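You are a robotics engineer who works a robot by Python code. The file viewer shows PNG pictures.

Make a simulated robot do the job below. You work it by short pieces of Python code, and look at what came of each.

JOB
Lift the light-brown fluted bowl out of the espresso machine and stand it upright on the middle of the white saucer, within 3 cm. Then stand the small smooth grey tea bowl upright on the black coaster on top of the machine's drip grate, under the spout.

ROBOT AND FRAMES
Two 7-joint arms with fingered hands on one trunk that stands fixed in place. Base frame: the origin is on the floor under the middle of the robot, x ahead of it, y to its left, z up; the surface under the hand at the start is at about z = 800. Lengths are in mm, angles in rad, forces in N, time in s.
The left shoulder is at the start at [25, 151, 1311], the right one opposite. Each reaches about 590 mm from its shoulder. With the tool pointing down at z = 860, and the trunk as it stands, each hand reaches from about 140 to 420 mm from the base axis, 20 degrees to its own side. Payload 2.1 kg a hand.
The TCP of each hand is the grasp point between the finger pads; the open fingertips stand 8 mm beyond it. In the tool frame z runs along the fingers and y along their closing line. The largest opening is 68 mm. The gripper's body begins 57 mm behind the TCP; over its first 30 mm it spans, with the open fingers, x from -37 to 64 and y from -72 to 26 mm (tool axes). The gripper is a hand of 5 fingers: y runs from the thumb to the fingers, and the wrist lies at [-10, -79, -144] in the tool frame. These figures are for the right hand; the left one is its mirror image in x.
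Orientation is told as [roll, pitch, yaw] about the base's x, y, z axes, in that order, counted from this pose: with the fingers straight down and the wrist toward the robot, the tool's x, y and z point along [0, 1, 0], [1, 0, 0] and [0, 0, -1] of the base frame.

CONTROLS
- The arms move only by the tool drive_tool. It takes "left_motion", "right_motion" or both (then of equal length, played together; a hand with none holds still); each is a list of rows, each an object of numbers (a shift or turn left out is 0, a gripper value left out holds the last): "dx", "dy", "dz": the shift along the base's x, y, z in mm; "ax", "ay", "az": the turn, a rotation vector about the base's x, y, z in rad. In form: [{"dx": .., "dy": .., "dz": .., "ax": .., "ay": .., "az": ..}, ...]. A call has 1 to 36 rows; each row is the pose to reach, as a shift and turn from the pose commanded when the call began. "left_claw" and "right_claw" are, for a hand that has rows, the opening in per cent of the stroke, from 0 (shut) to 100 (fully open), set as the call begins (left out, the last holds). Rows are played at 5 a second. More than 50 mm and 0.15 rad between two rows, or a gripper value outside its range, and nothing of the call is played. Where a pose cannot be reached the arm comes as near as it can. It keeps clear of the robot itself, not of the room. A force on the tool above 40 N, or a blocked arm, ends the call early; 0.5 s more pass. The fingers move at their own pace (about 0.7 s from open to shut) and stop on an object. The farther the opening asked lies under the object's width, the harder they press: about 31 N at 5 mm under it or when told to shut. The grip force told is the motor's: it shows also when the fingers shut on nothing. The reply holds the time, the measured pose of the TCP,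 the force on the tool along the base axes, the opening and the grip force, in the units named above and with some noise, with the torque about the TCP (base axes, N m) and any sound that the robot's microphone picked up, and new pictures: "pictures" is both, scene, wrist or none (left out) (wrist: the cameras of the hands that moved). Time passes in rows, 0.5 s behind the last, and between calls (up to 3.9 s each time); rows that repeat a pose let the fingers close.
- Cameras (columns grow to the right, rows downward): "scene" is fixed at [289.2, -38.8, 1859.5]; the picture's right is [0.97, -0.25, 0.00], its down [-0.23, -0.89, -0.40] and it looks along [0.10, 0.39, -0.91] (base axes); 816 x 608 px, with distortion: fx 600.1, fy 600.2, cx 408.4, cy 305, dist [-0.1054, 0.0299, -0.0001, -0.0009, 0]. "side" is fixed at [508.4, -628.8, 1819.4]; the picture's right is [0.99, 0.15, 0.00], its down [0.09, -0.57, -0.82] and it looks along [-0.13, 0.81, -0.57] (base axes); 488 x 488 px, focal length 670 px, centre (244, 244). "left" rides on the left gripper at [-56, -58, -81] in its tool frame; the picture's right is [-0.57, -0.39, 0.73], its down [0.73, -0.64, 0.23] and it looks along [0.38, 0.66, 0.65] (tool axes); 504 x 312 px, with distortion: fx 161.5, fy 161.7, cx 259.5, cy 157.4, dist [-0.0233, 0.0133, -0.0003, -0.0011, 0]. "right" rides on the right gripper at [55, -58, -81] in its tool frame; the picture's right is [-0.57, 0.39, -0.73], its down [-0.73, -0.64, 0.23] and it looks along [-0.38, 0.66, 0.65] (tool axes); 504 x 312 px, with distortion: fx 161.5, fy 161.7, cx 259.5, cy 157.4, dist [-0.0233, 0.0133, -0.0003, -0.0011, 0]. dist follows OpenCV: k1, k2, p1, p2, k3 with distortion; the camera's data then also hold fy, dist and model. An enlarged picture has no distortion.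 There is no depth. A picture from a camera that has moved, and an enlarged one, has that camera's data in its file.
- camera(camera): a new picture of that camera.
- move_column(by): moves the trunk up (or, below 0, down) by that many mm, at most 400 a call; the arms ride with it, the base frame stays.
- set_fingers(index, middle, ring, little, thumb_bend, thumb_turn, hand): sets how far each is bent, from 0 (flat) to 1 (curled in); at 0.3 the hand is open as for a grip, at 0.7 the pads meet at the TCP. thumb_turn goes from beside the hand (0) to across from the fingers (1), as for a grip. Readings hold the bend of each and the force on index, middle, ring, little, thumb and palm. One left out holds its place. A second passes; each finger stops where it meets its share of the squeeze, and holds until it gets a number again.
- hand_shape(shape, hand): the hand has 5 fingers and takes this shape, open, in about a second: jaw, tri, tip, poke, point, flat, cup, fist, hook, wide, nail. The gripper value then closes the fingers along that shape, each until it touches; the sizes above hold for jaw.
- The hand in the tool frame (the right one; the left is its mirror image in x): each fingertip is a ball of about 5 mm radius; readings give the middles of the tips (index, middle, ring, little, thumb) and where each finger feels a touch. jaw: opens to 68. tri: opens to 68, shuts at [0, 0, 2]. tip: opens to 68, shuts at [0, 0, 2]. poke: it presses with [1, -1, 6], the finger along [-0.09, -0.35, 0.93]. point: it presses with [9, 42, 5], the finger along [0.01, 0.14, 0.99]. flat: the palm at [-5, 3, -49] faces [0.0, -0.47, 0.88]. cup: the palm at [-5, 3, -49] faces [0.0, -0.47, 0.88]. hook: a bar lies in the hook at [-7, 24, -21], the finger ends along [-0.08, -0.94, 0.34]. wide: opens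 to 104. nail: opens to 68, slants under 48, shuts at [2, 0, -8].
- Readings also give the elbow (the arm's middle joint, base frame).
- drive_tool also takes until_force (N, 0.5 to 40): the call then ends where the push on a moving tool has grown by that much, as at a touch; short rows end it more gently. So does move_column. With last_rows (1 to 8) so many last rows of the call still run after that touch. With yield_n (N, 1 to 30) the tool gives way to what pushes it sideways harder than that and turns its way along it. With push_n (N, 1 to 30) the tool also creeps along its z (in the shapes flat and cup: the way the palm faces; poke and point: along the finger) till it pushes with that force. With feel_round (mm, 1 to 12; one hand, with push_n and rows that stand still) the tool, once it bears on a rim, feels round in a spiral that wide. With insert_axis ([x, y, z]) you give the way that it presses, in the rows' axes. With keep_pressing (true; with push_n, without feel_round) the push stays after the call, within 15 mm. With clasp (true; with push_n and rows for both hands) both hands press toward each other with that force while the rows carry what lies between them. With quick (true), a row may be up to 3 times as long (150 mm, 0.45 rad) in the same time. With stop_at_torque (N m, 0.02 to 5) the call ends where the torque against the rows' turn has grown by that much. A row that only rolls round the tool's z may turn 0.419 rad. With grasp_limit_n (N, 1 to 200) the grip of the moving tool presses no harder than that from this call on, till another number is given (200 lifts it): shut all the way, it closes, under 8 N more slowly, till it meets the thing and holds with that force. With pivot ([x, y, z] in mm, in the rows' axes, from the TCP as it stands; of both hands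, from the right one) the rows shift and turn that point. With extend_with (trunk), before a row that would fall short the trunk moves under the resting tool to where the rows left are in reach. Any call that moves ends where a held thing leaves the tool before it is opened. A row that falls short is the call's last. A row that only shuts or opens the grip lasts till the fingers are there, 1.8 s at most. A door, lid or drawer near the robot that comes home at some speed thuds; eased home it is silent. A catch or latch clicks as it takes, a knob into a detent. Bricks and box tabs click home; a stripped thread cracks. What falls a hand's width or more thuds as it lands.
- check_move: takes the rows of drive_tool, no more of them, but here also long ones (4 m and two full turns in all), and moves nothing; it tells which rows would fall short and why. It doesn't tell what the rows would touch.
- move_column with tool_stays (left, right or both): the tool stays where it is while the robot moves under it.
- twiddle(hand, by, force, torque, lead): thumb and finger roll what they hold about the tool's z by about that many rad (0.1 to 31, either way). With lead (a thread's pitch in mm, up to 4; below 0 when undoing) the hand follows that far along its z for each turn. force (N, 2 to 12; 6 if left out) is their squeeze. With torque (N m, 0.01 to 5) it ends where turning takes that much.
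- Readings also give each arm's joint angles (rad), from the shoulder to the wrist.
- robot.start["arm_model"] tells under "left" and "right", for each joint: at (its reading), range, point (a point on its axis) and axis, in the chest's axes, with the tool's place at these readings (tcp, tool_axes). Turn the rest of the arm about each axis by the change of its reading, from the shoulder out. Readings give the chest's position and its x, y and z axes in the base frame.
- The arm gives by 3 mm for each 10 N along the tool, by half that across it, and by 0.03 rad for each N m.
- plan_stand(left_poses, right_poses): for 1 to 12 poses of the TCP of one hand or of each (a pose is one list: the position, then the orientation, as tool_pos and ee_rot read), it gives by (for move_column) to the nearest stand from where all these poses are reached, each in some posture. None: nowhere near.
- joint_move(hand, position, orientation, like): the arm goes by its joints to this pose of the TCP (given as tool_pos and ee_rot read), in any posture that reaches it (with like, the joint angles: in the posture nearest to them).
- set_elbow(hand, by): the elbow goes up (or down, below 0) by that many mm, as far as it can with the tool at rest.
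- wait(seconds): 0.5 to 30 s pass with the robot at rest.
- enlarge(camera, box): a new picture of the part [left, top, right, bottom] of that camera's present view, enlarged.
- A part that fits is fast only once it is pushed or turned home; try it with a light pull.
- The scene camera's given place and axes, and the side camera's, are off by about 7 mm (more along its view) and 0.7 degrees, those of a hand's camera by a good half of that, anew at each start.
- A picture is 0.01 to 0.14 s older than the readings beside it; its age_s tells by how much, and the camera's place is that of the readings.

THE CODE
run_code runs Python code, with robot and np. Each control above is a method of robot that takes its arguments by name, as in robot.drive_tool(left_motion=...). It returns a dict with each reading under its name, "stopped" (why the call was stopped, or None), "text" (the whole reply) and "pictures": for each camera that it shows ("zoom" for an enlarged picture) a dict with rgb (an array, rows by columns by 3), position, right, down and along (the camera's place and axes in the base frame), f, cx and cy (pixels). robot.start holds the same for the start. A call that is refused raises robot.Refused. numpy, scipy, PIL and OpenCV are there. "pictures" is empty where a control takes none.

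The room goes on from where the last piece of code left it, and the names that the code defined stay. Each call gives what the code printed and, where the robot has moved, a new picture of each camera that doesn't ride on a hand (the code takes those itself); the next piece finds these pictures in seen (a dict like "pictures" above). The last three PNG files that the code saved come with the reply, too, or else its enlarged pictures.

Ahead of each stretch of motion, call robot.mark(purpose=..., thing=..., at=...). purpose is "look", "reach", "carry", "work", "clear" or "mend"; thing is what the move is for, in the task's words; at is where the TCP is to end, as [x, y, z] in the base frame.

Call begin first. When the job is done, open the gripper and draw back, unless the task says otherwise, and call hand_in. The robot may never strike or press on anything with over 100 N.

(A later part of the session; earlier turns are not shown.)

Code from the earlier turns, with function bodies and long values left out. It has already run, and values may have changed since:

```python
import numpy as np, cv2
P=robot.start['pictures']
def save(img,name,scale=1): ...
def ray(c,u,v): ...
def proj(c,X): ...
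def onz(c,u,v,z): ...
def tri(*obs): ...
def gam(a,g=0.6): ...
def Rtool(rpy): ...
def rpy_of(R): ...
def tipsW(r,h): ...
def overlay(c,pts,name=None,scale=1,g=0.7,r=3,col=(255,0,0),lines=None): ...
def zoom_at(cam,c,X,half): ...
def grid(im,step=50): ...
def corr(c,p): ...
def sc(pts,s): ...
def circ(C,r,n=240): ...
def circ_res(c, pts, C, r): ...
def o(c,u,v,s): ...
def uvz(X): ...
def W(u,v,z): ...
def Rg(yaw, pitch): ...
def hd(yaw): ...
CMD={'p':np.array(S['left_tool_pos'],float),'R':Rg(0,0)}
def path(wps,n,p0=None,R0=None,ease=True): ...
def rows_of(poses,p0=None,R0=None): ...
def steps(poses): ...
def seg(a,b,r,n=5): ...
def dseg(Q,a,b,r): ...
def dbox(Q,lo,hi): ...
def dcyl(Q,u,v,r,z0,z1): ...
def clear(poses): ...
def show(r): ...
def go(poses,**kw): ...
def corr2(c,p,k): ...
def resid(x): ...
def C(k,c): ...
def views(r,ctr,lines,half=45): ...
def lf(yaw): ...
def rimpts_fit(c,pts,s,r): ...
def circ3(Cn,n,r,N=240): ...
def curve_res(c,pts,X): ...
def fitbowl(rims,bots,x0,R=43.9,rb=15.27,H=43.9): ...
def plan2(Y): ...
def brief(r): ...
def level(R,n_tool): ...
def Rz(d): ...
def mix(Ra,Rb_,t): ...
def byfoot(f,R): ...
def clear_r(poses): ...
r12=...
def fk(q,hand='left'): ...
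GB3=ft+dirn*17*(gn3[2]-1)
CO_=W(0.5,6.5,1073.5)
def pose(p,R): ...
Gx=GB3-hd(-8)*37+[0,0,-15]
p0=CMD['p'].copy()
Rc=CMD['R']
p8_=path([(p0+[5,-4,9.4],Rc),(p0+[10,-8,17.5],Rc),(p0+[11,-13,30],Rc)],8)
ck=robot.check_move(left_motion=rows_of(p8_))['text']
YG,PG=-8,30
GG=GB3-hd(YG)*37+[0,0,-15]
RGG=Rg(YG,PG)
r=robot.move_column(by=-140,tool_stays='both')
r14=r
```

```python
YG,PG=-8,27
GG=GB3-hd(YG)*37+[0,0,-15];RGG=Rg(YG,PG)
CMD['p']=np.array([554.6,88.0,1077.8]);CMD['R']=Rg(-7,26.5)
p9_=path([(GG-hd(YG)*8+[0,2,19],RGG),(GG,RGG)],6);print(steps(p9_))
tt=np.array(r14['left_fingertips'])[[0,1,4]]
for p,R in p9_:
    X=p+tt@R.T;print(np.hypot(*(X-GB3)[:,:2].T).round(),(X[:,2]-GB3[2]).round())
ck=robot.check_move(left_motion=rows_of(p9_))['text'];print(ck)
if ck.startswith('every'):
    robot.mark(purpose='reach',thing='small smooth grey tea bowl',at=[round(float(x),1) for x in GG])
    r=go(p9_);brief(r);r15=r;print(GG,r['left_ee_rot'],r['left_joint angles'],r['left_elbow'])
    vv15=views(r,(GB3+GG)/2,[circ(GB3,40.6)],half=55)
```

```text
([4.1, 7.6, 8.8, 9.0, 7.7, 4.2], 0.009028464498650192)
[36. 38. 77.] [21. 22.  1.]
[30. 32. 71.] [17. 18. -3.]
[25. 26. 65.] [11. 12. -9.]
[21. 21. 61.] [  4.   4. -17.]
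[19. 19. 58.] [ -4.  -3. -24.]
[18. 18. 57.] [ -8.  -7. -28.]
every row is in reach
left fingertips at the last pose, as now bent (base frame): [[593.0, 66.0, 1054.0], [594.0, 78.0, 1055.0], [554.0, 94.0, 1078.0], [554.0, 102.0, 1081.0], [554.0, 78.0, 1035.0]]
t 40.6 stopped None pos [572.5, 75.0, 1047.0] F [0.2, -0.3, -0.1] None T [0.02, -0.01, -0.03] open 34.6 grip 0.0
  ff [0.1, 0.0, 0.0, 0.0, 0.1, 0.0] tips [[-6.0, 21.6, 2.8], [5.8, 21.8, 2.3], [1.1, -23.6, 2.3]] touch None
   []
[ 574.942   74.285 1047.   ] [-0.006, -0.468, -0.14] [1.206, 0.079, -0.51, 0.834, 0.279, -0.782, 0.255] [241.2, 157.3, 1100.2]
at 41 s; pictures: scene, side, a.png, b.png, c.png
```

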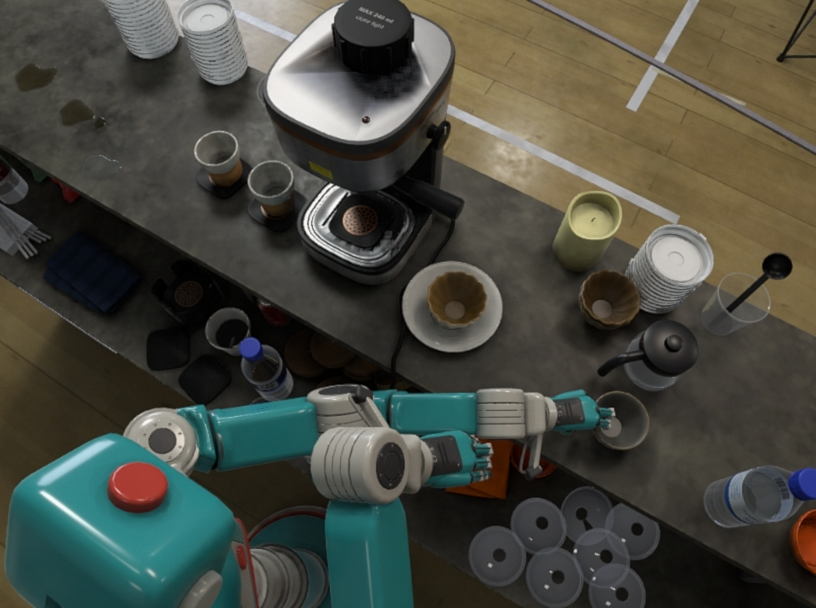

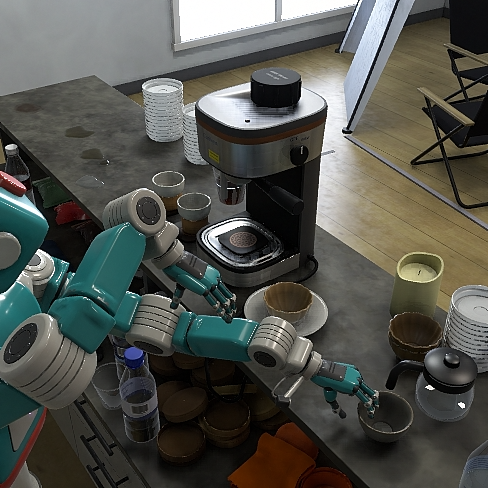

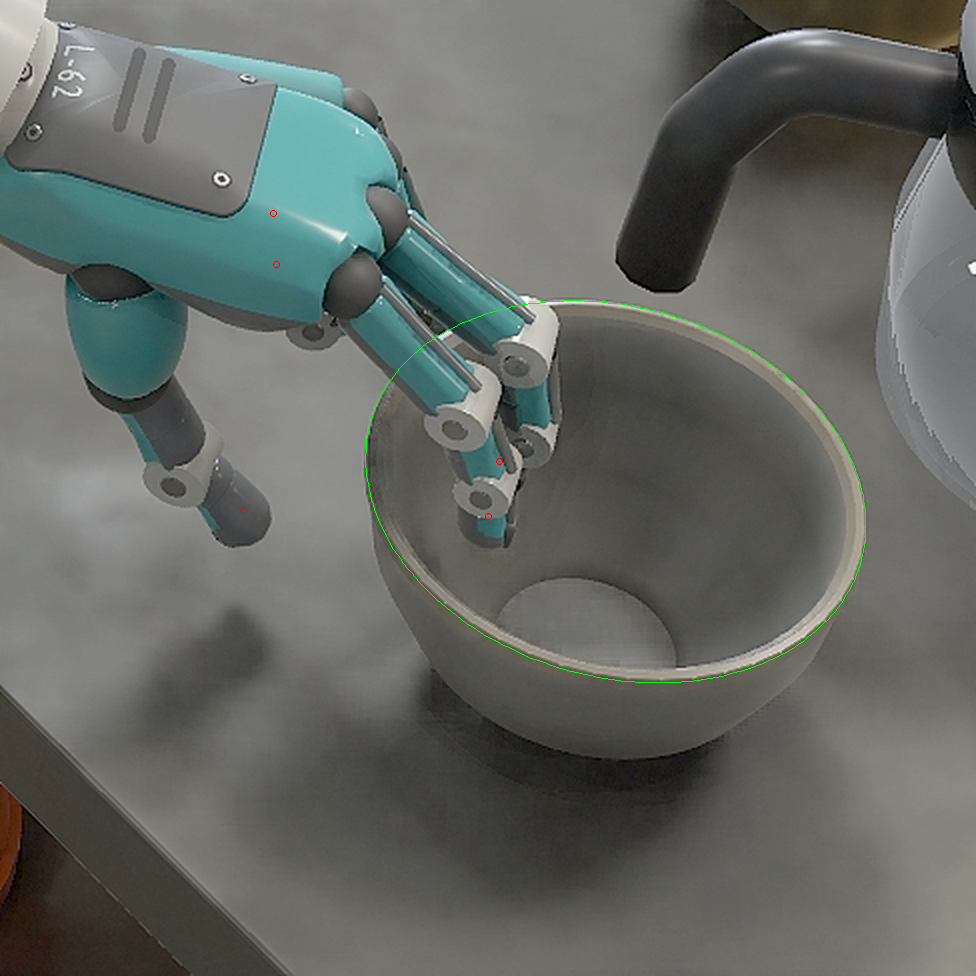

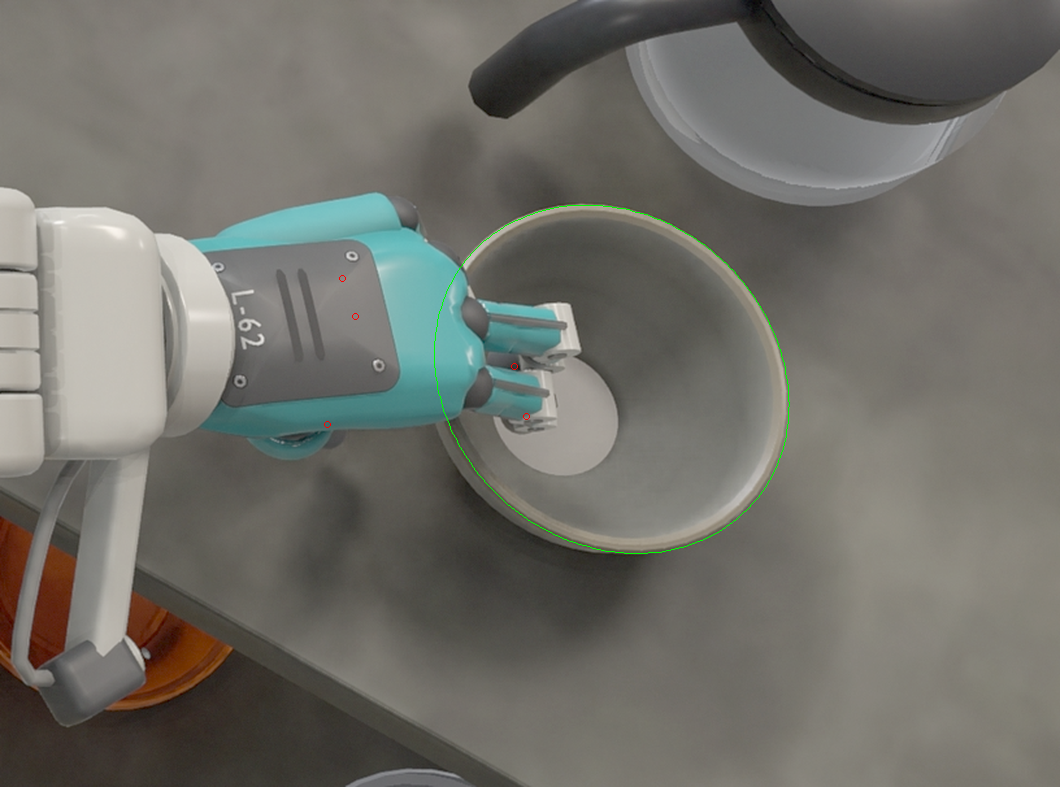

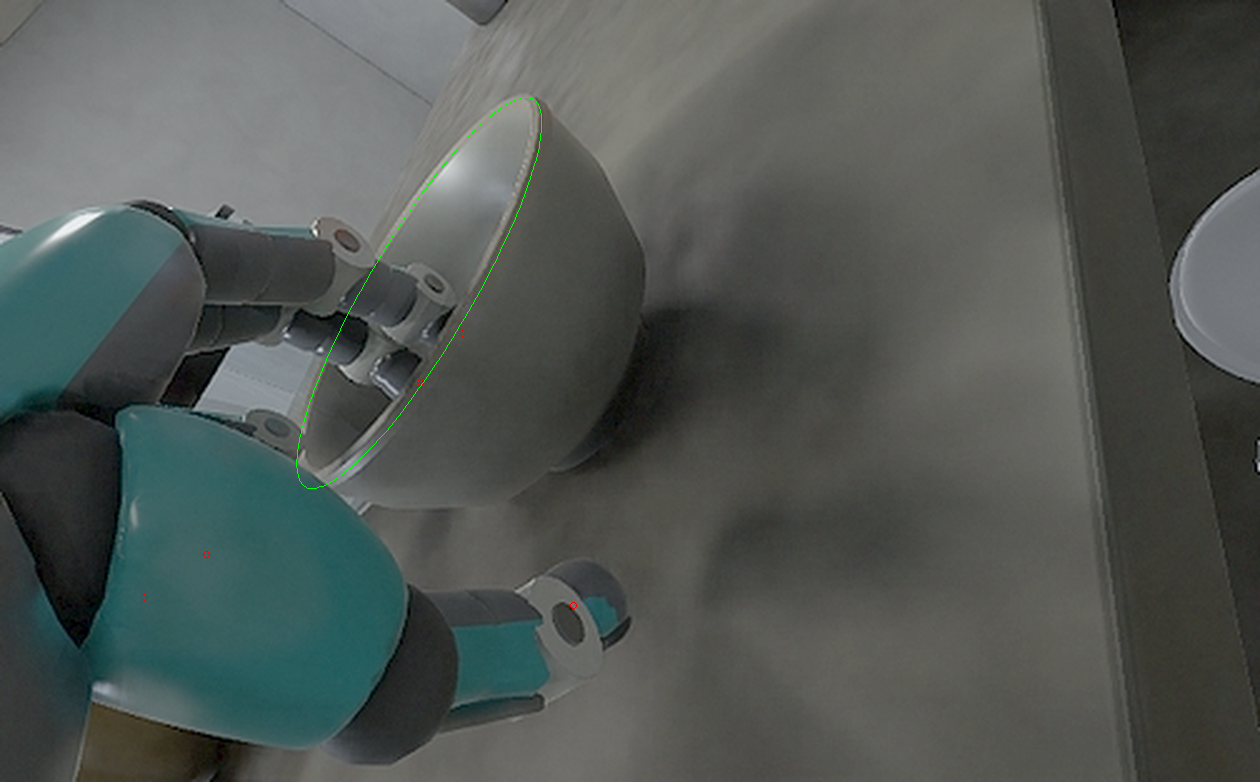

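```python
CMD['p']=np.array(r15['left_tool_pos'],float)
tg=GG+hd(YG)*0.3
r=go([(tg,CMD['R'])]*5,left_claw=0,grasp_limit_n=8);brief(r);r16=r;print(r['left_bend'],r['left_fingertips'])
vv16=views(r,(GB3+GG)/2,[circ(GB3,40.6)],half=55)
```

```text
t 42.0 stopped None pos [575.8, 72.9, 1048.5] F [-0.3, 0.7, -0.1] [0.3, -0.02, 0.12] T [0.0, 0.01, 0.01] open 3.3 grip 0.1
  ff [0.4, 0.1, 0.1, 0.1, 0.0, 0.1] tips [[-6.2, 5.0, 2.7], [5.8, 5.5, 2.6], [0.4, -7.5, 2.3]] touch [[-7.0, 0.4, 2.8], None, None, None, None]
   []
[0.68, 0.69, 0.95, 0.96, 0.67, 1.0] [[-6.2, 5.0, 2.7], [5.8, 5.5, 2.6], [16.7, -5.0, -36.8], [24.7, -5.3, -41.0], [0.4, -7.5, 2.3]]
at 42 s; pictures: scene, side, a.png, b.png, c.png
```

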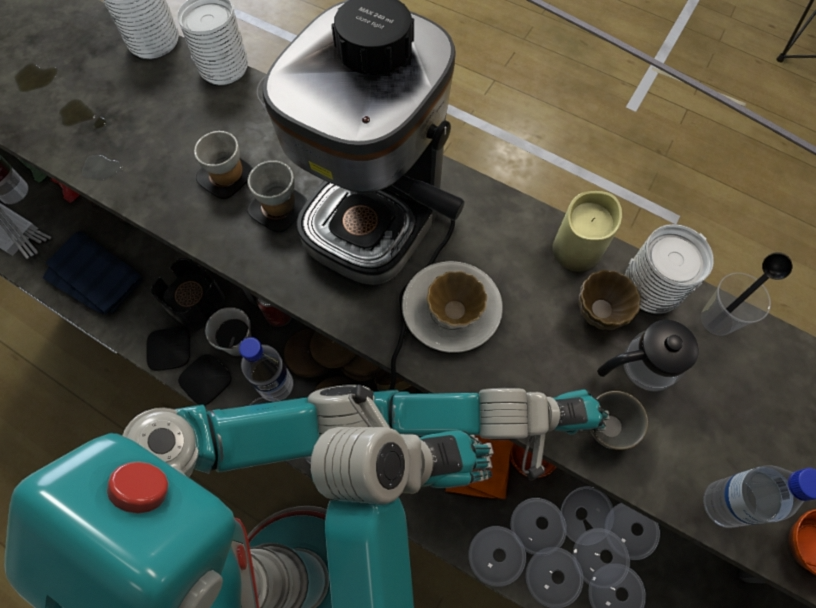

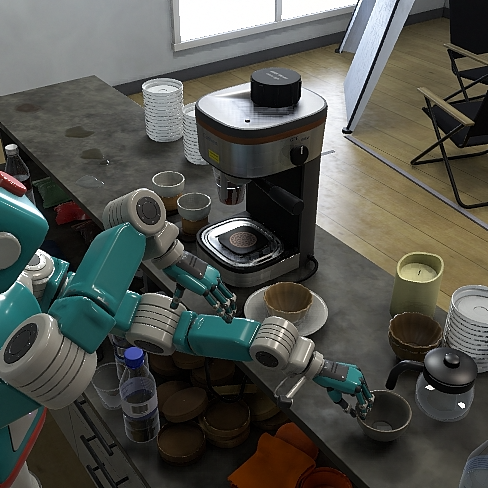

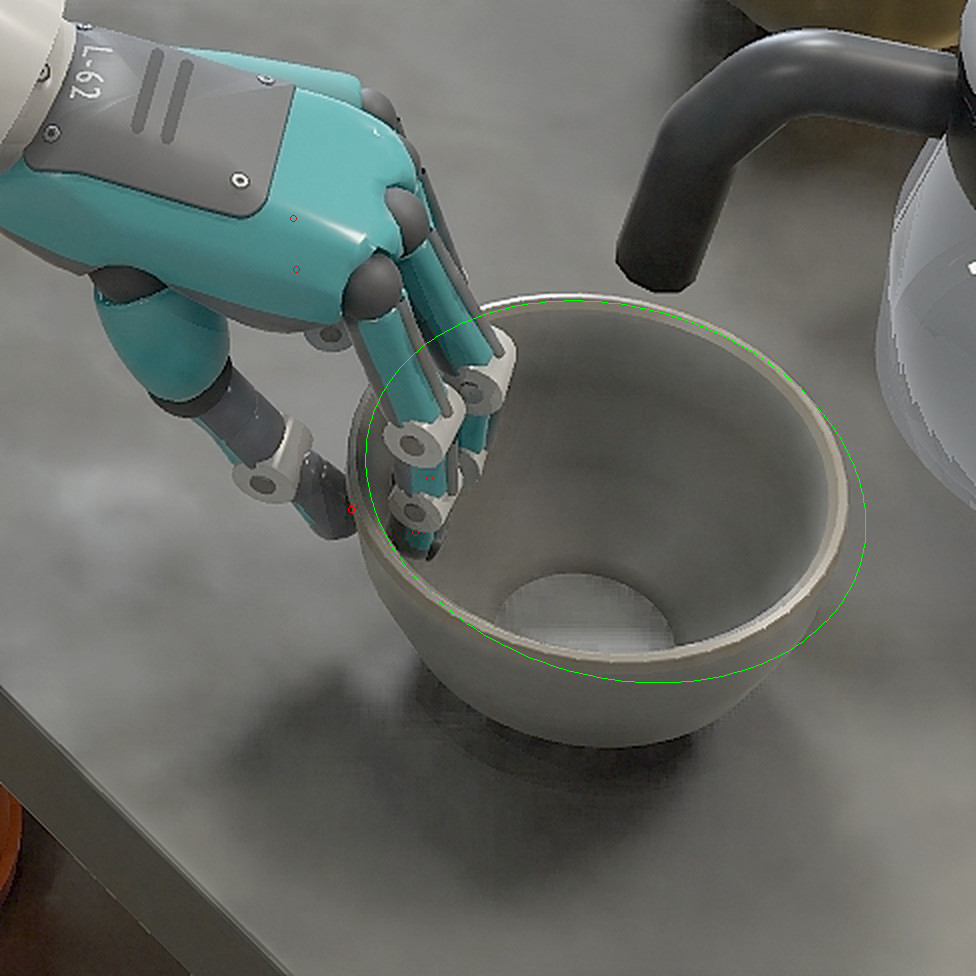

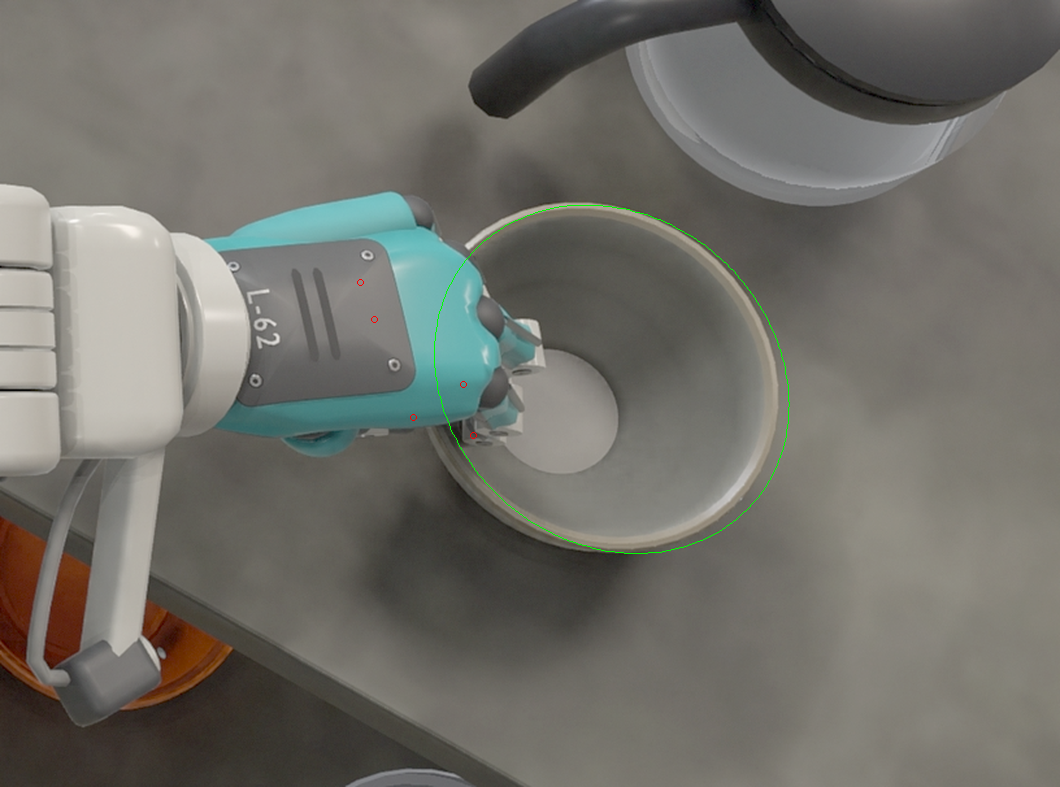

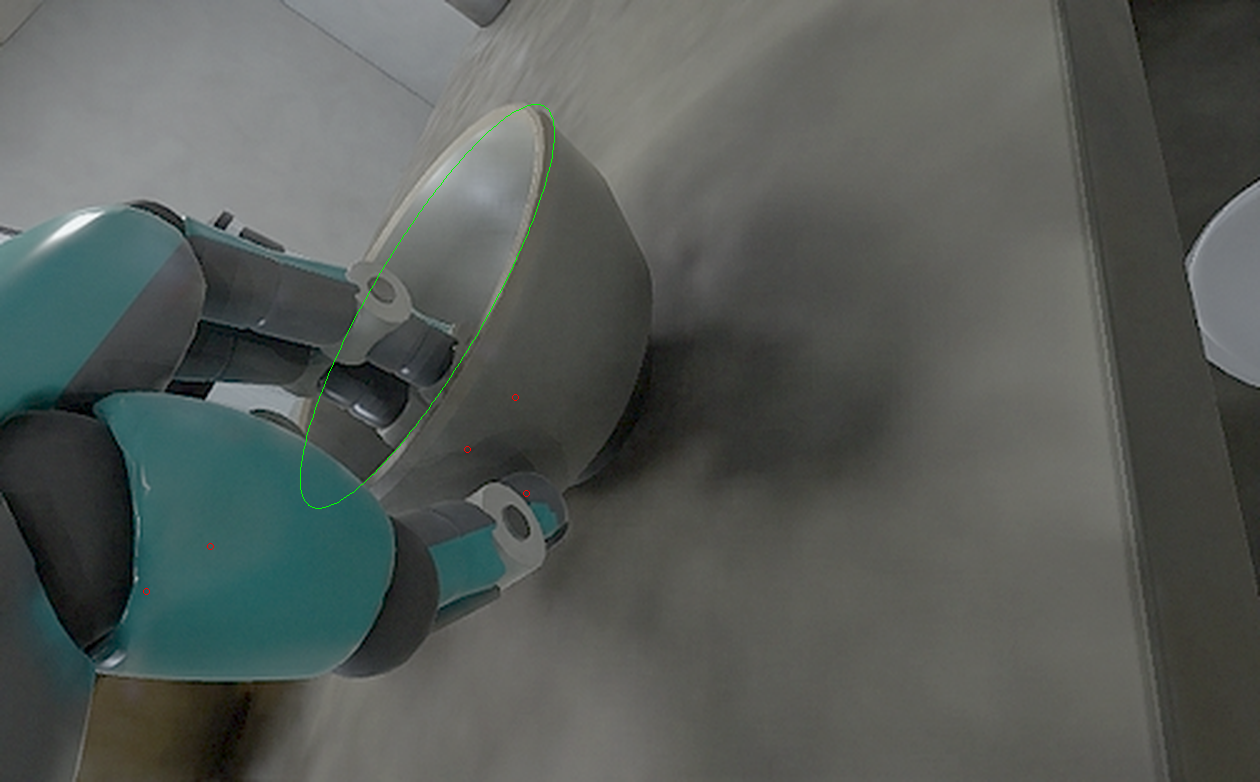

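```python
r=robot.wait(seconds=0.6);brief(r)
if r['left_finger forces'][4]>4 and r['left_finger forces'][0]+r['left_finger forces'][1]>4:
    p0=CMD['p'].copy()
    robot.mark(purpose='carry',thing='small smooth grey tea bowl',at=[round(float(x),1) for x in CO_-hd(45)*38+[0,0,30]])
    r=go(path([(p0+[-3,1,11],CMD['R'])],4));brief(r)
r17=r
off=np.array(r['left_tool_pos'])-np.array(r16['left_tool_pos'])
vv17=views(r,(GB3+GG)/2+off,[circ(GB3+off,40.6)],half=55)
```

```text
t 42.6 stopped None pos [575.8, 72.8, 1048.3] F [-0.1, 0.0, 0.4] [0.05, 0.39, 0.23] T [0.0, 0.04, -0.01] open 0.4 grip 8.2
  ff [5.4, 3.3, 0.0, 0.0, 8.2, 0.0] tips [[-5.5, 1.2, 1.8], [6.9, 3.8, 2.1], [2.4, -5.4, 1.6]] touch [[-5.9, -2.2, 1.8], [9.9, 1.9, 3.9], None, None, [1.3, -4.0, 1.0]]
   []
t 43.8 stopped None pos [573.1, 74.9, 1058.3] F [-0.3, -1.2, -0.8] None T [0.01, 0.03, -0.02] open 0.0 grip 8.2
  ff [4.9, 3.0, 0.0, 0.1, 7.8, 0.0] tips [[-6.1, 0.7, 2.2], [5.0, 4.9, 2.2], [2.4, -5.4, 1.6]] touch [[-4.6, 0.3, -8.2], [6.3, 2.8, 3.5], None, None, [0.5, -2.8, 0.3]]
   []
at 44 s; pictures: scene, side, a.png, b.png, c.png
```

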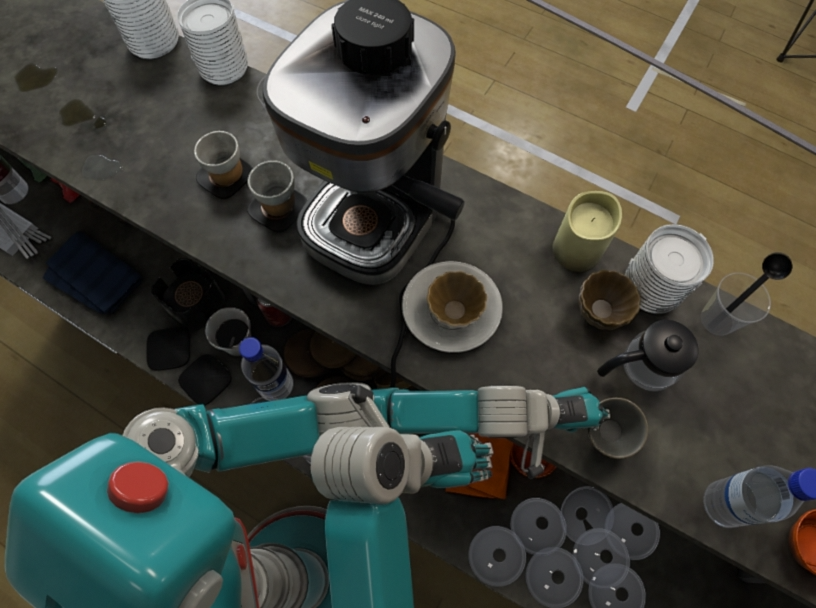

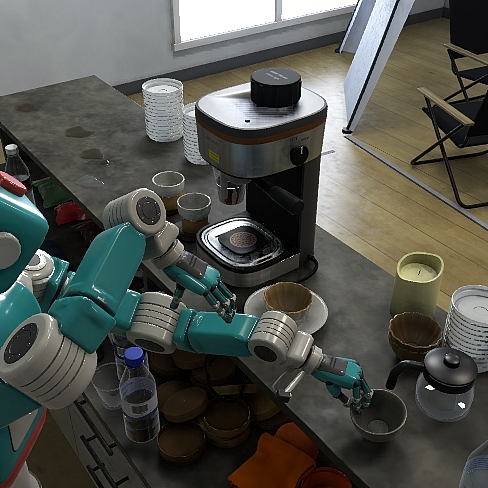

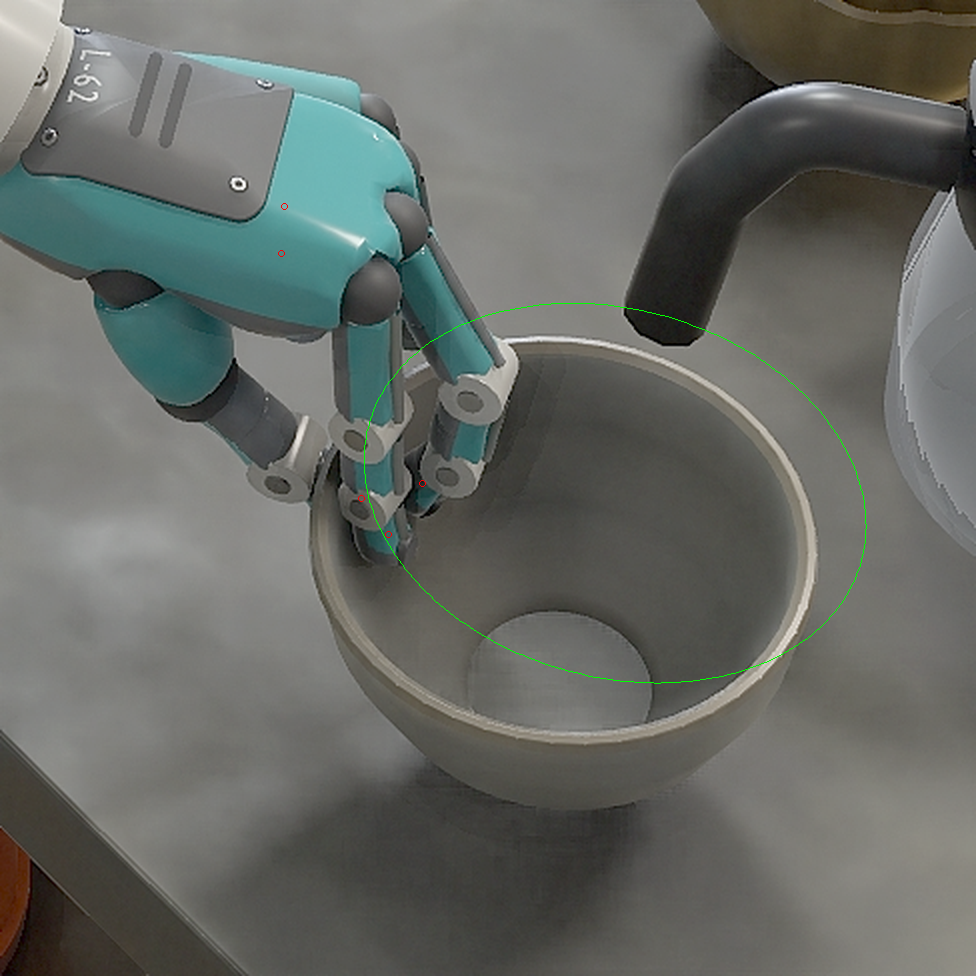

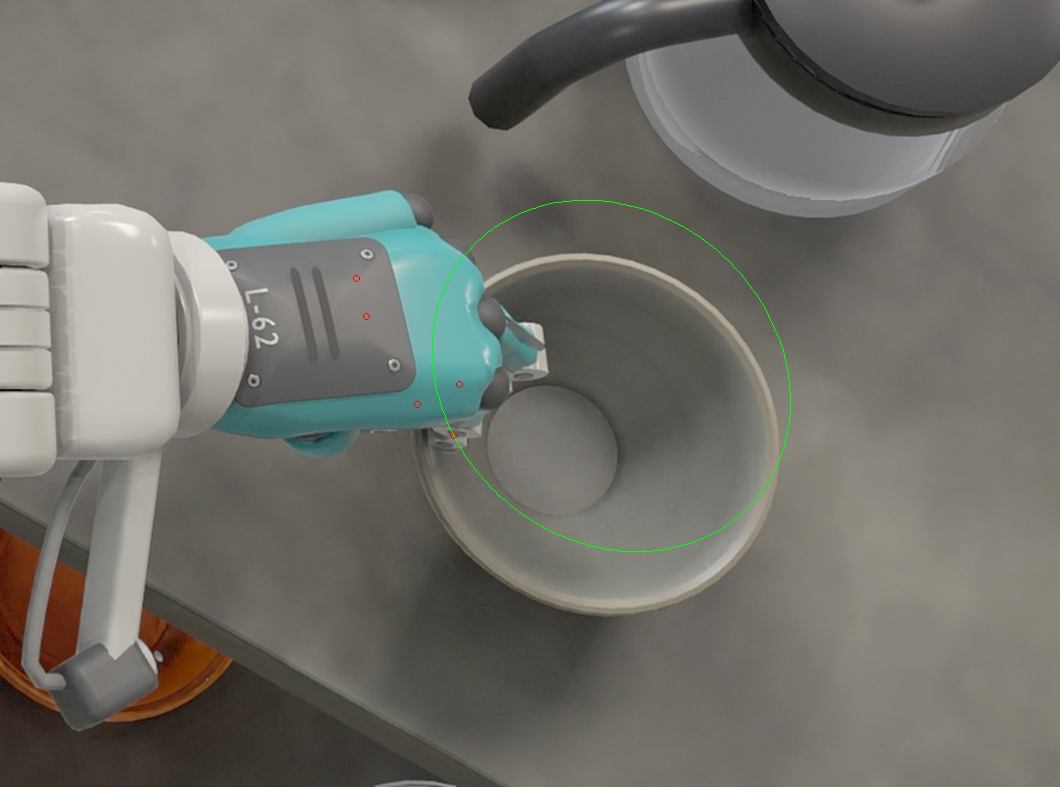

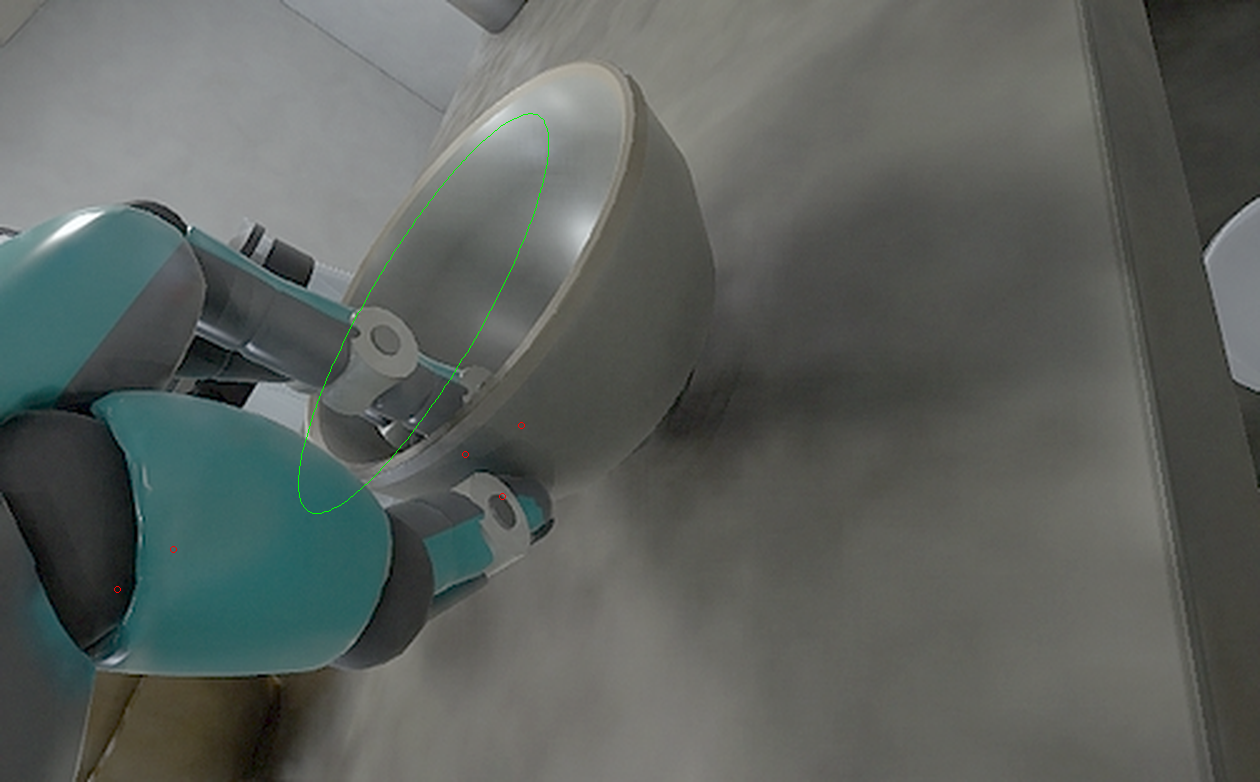

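```python
sv,cv,hv=vv17
g17,n17,res=fitbowl([(cv,sc([(416,440),(450,530),(520,590),(610,614),(700,588),(760,520),(780,450),(755,355),(680,280),(585,254),(510,270)],1.3)),(sv,sc([(309,530),(345,635),(450,718),(585,745),(720,715),(800,635),(819,560),(780,452),(680,368),(550,337)],2)),(hv,sc([(585,61),(635,110),(610,215),(560,305),(490,390),(420,447),(345,300),(410,190),(500,100)],2.5))],[(cv,sc([(487,447),(547,385),(618,455),(558,515)],1.3)),(sv,sc([(552,611),(653,690),(468,680)],2))],[603,58,1073,0,-.05],R=40.6,rb=15.33,H=41.2)
p17=np.array(r17['left_tool_pos']);R17=Rtool(r17['left_ee_rot'])
print(g17,n17,np.degrees(np.arccos(n17[2])),res)
print('in tool',R17.T@(g17-p17),R17.T@n17,'foot low',circ3(g17-n17*44.3,n17,17)[:,2].min())
print('bearing of centre from TCP',np.degrees(np.arctan2(*(g17-p17)[1::-1])))
e=robot.enlarge(camera='left', box=[215,90,385,260]);h=C('left',e['pictures']['zoom']);print(e['text'][:200])
overlay(h,None,'a.png',scale=2.5,g=0.55,lines=[circ3(g17,n17,40.6)])
e2=zoom_at('side',C('side',P['side']),(GB3+GG)/2+off,55)
overlay(C('side',e2),None,'b.png',scale=2,g=0.55,lines=[circ3(g17,n17,40.6)])
print(np.abs(h['rgb'].astype(int)-hv['rgb']).mean())
```

```text
[ 600.322   58.662 1073.157] [-0.094 -0.089  0.992] 7.423202633580226 [ 0.4  0.6 -0.1 -0.7 -1.7 -2.1 -0.8 -0.1  0.1 -0.1 -0.2  0.   0.4  0.3  0.   0.6  0.4  0.1 -0.8 -0.7 -0.7 -0.1 -0.2 -0.  -0.1 -0.5 -1.   0.   0.9  0.6 -0.1
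  0.1 -0.1 -0.4 -0.4  0.4 -0.8]
in tool [-12.28   32.781  -0.054] [-0.103  0.375 -0.921] foot low 1027.0324387500373
bearing of centre from TCP -30.81604685450059
1.82 times; it has an f, cx and cy of its own
0.9131189039336004
at 44 s; pictures: a.png, b.png
```

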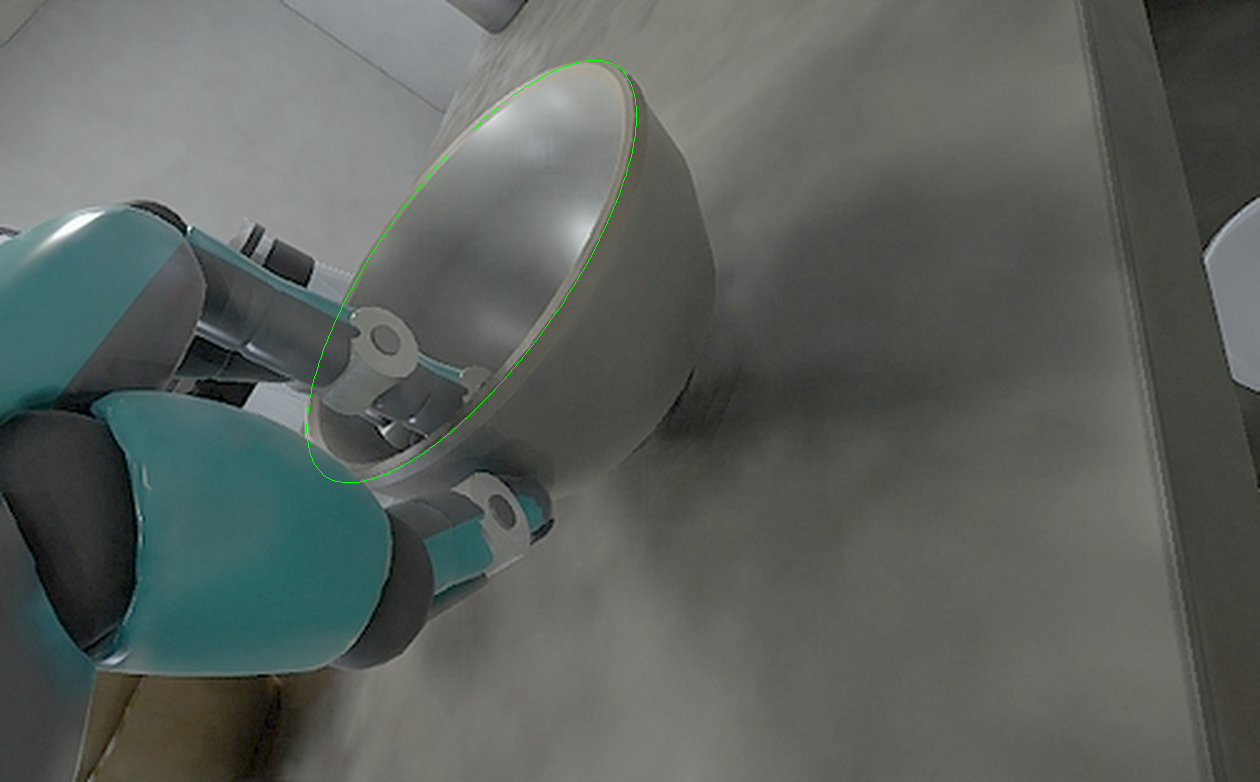

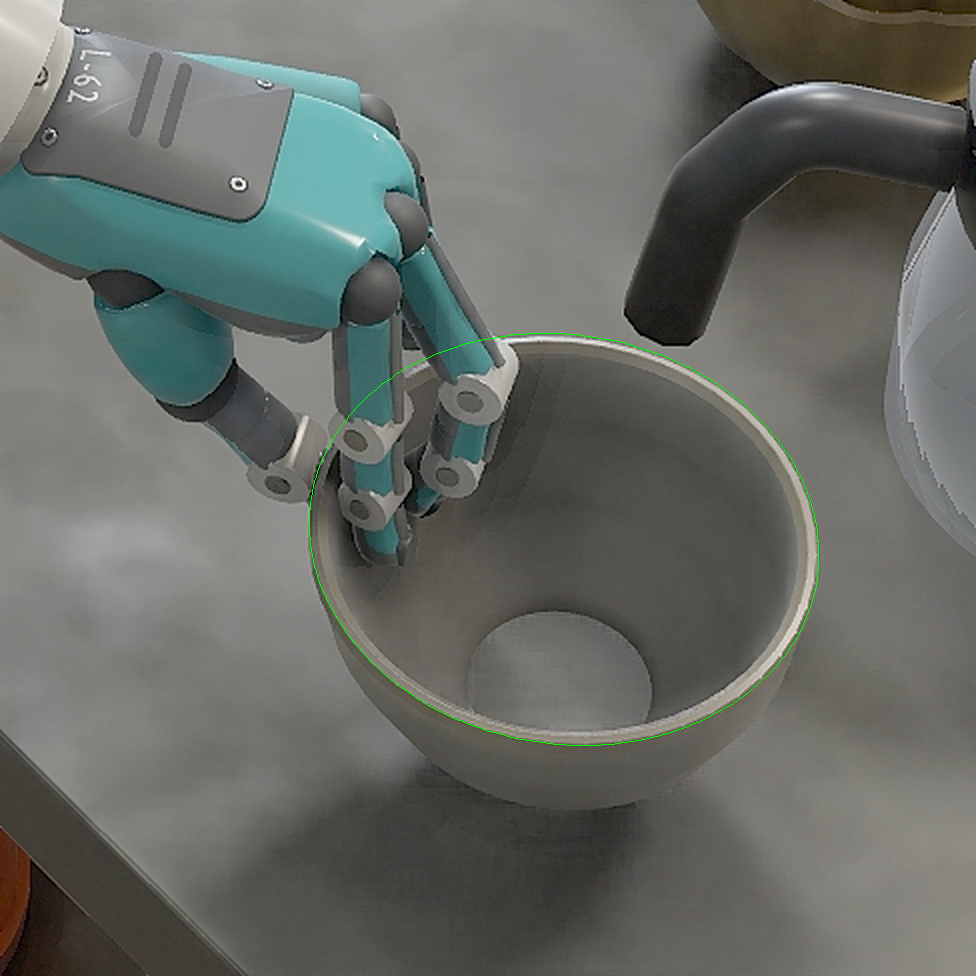

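```python
robot.mark(purpose='carry',thing='small smooth grey tea bowl',at=[round(float(x),1) for x in CO_-hd(45)*38+[0,0,30]])
r=robot.move_column(by=45,tool_stays='both');brief(r);r18=r
print(r['left_joint angles'],r['left_elbow'],r['chest position'],r['left_bend'])
bt=R17.T@(g17-p17);nt=R17.T@n17
p18=np.array(r['left_tool_pos']);R18=Rtool(r['left_ee_rot'])
vv18=views(r,(GB3+GG)/2+off,[circ3(p18+R18@bt,R18@nt,40.6)],half=55)
```

```text
t 45.1 stopped None pos [573.0, 74.4, 1058.2] F [0.1, -0.8, 0.3] None T [0.02, 0.01, 0.0] open 0.0 grip 7.9
  ff [5.4, 2.3, 0.0, 0.0, 7.8, 0.0] tips [[-4.6, 2.1, 3.0], [4.9, 3.4, 1.9], [1.1, -5.5, 2.1]] touch [[-4.0, 1.1, -9.2], [7.4, 1.5, 1.8], None, None, [-0.4, -3.2, 2.0]]
   []
[1.173, 0.052, -0.52, 0.709, 0.272, -0.651, 0.246] [237.9, 149.4, 1137.7] [16.5, 1.0, 1213.2] [0.69, 0.7, 1.0, 1.0, 0.69, 1.0]
at 45 s; pictures: scene, side, a.png, b.png, c.png
```

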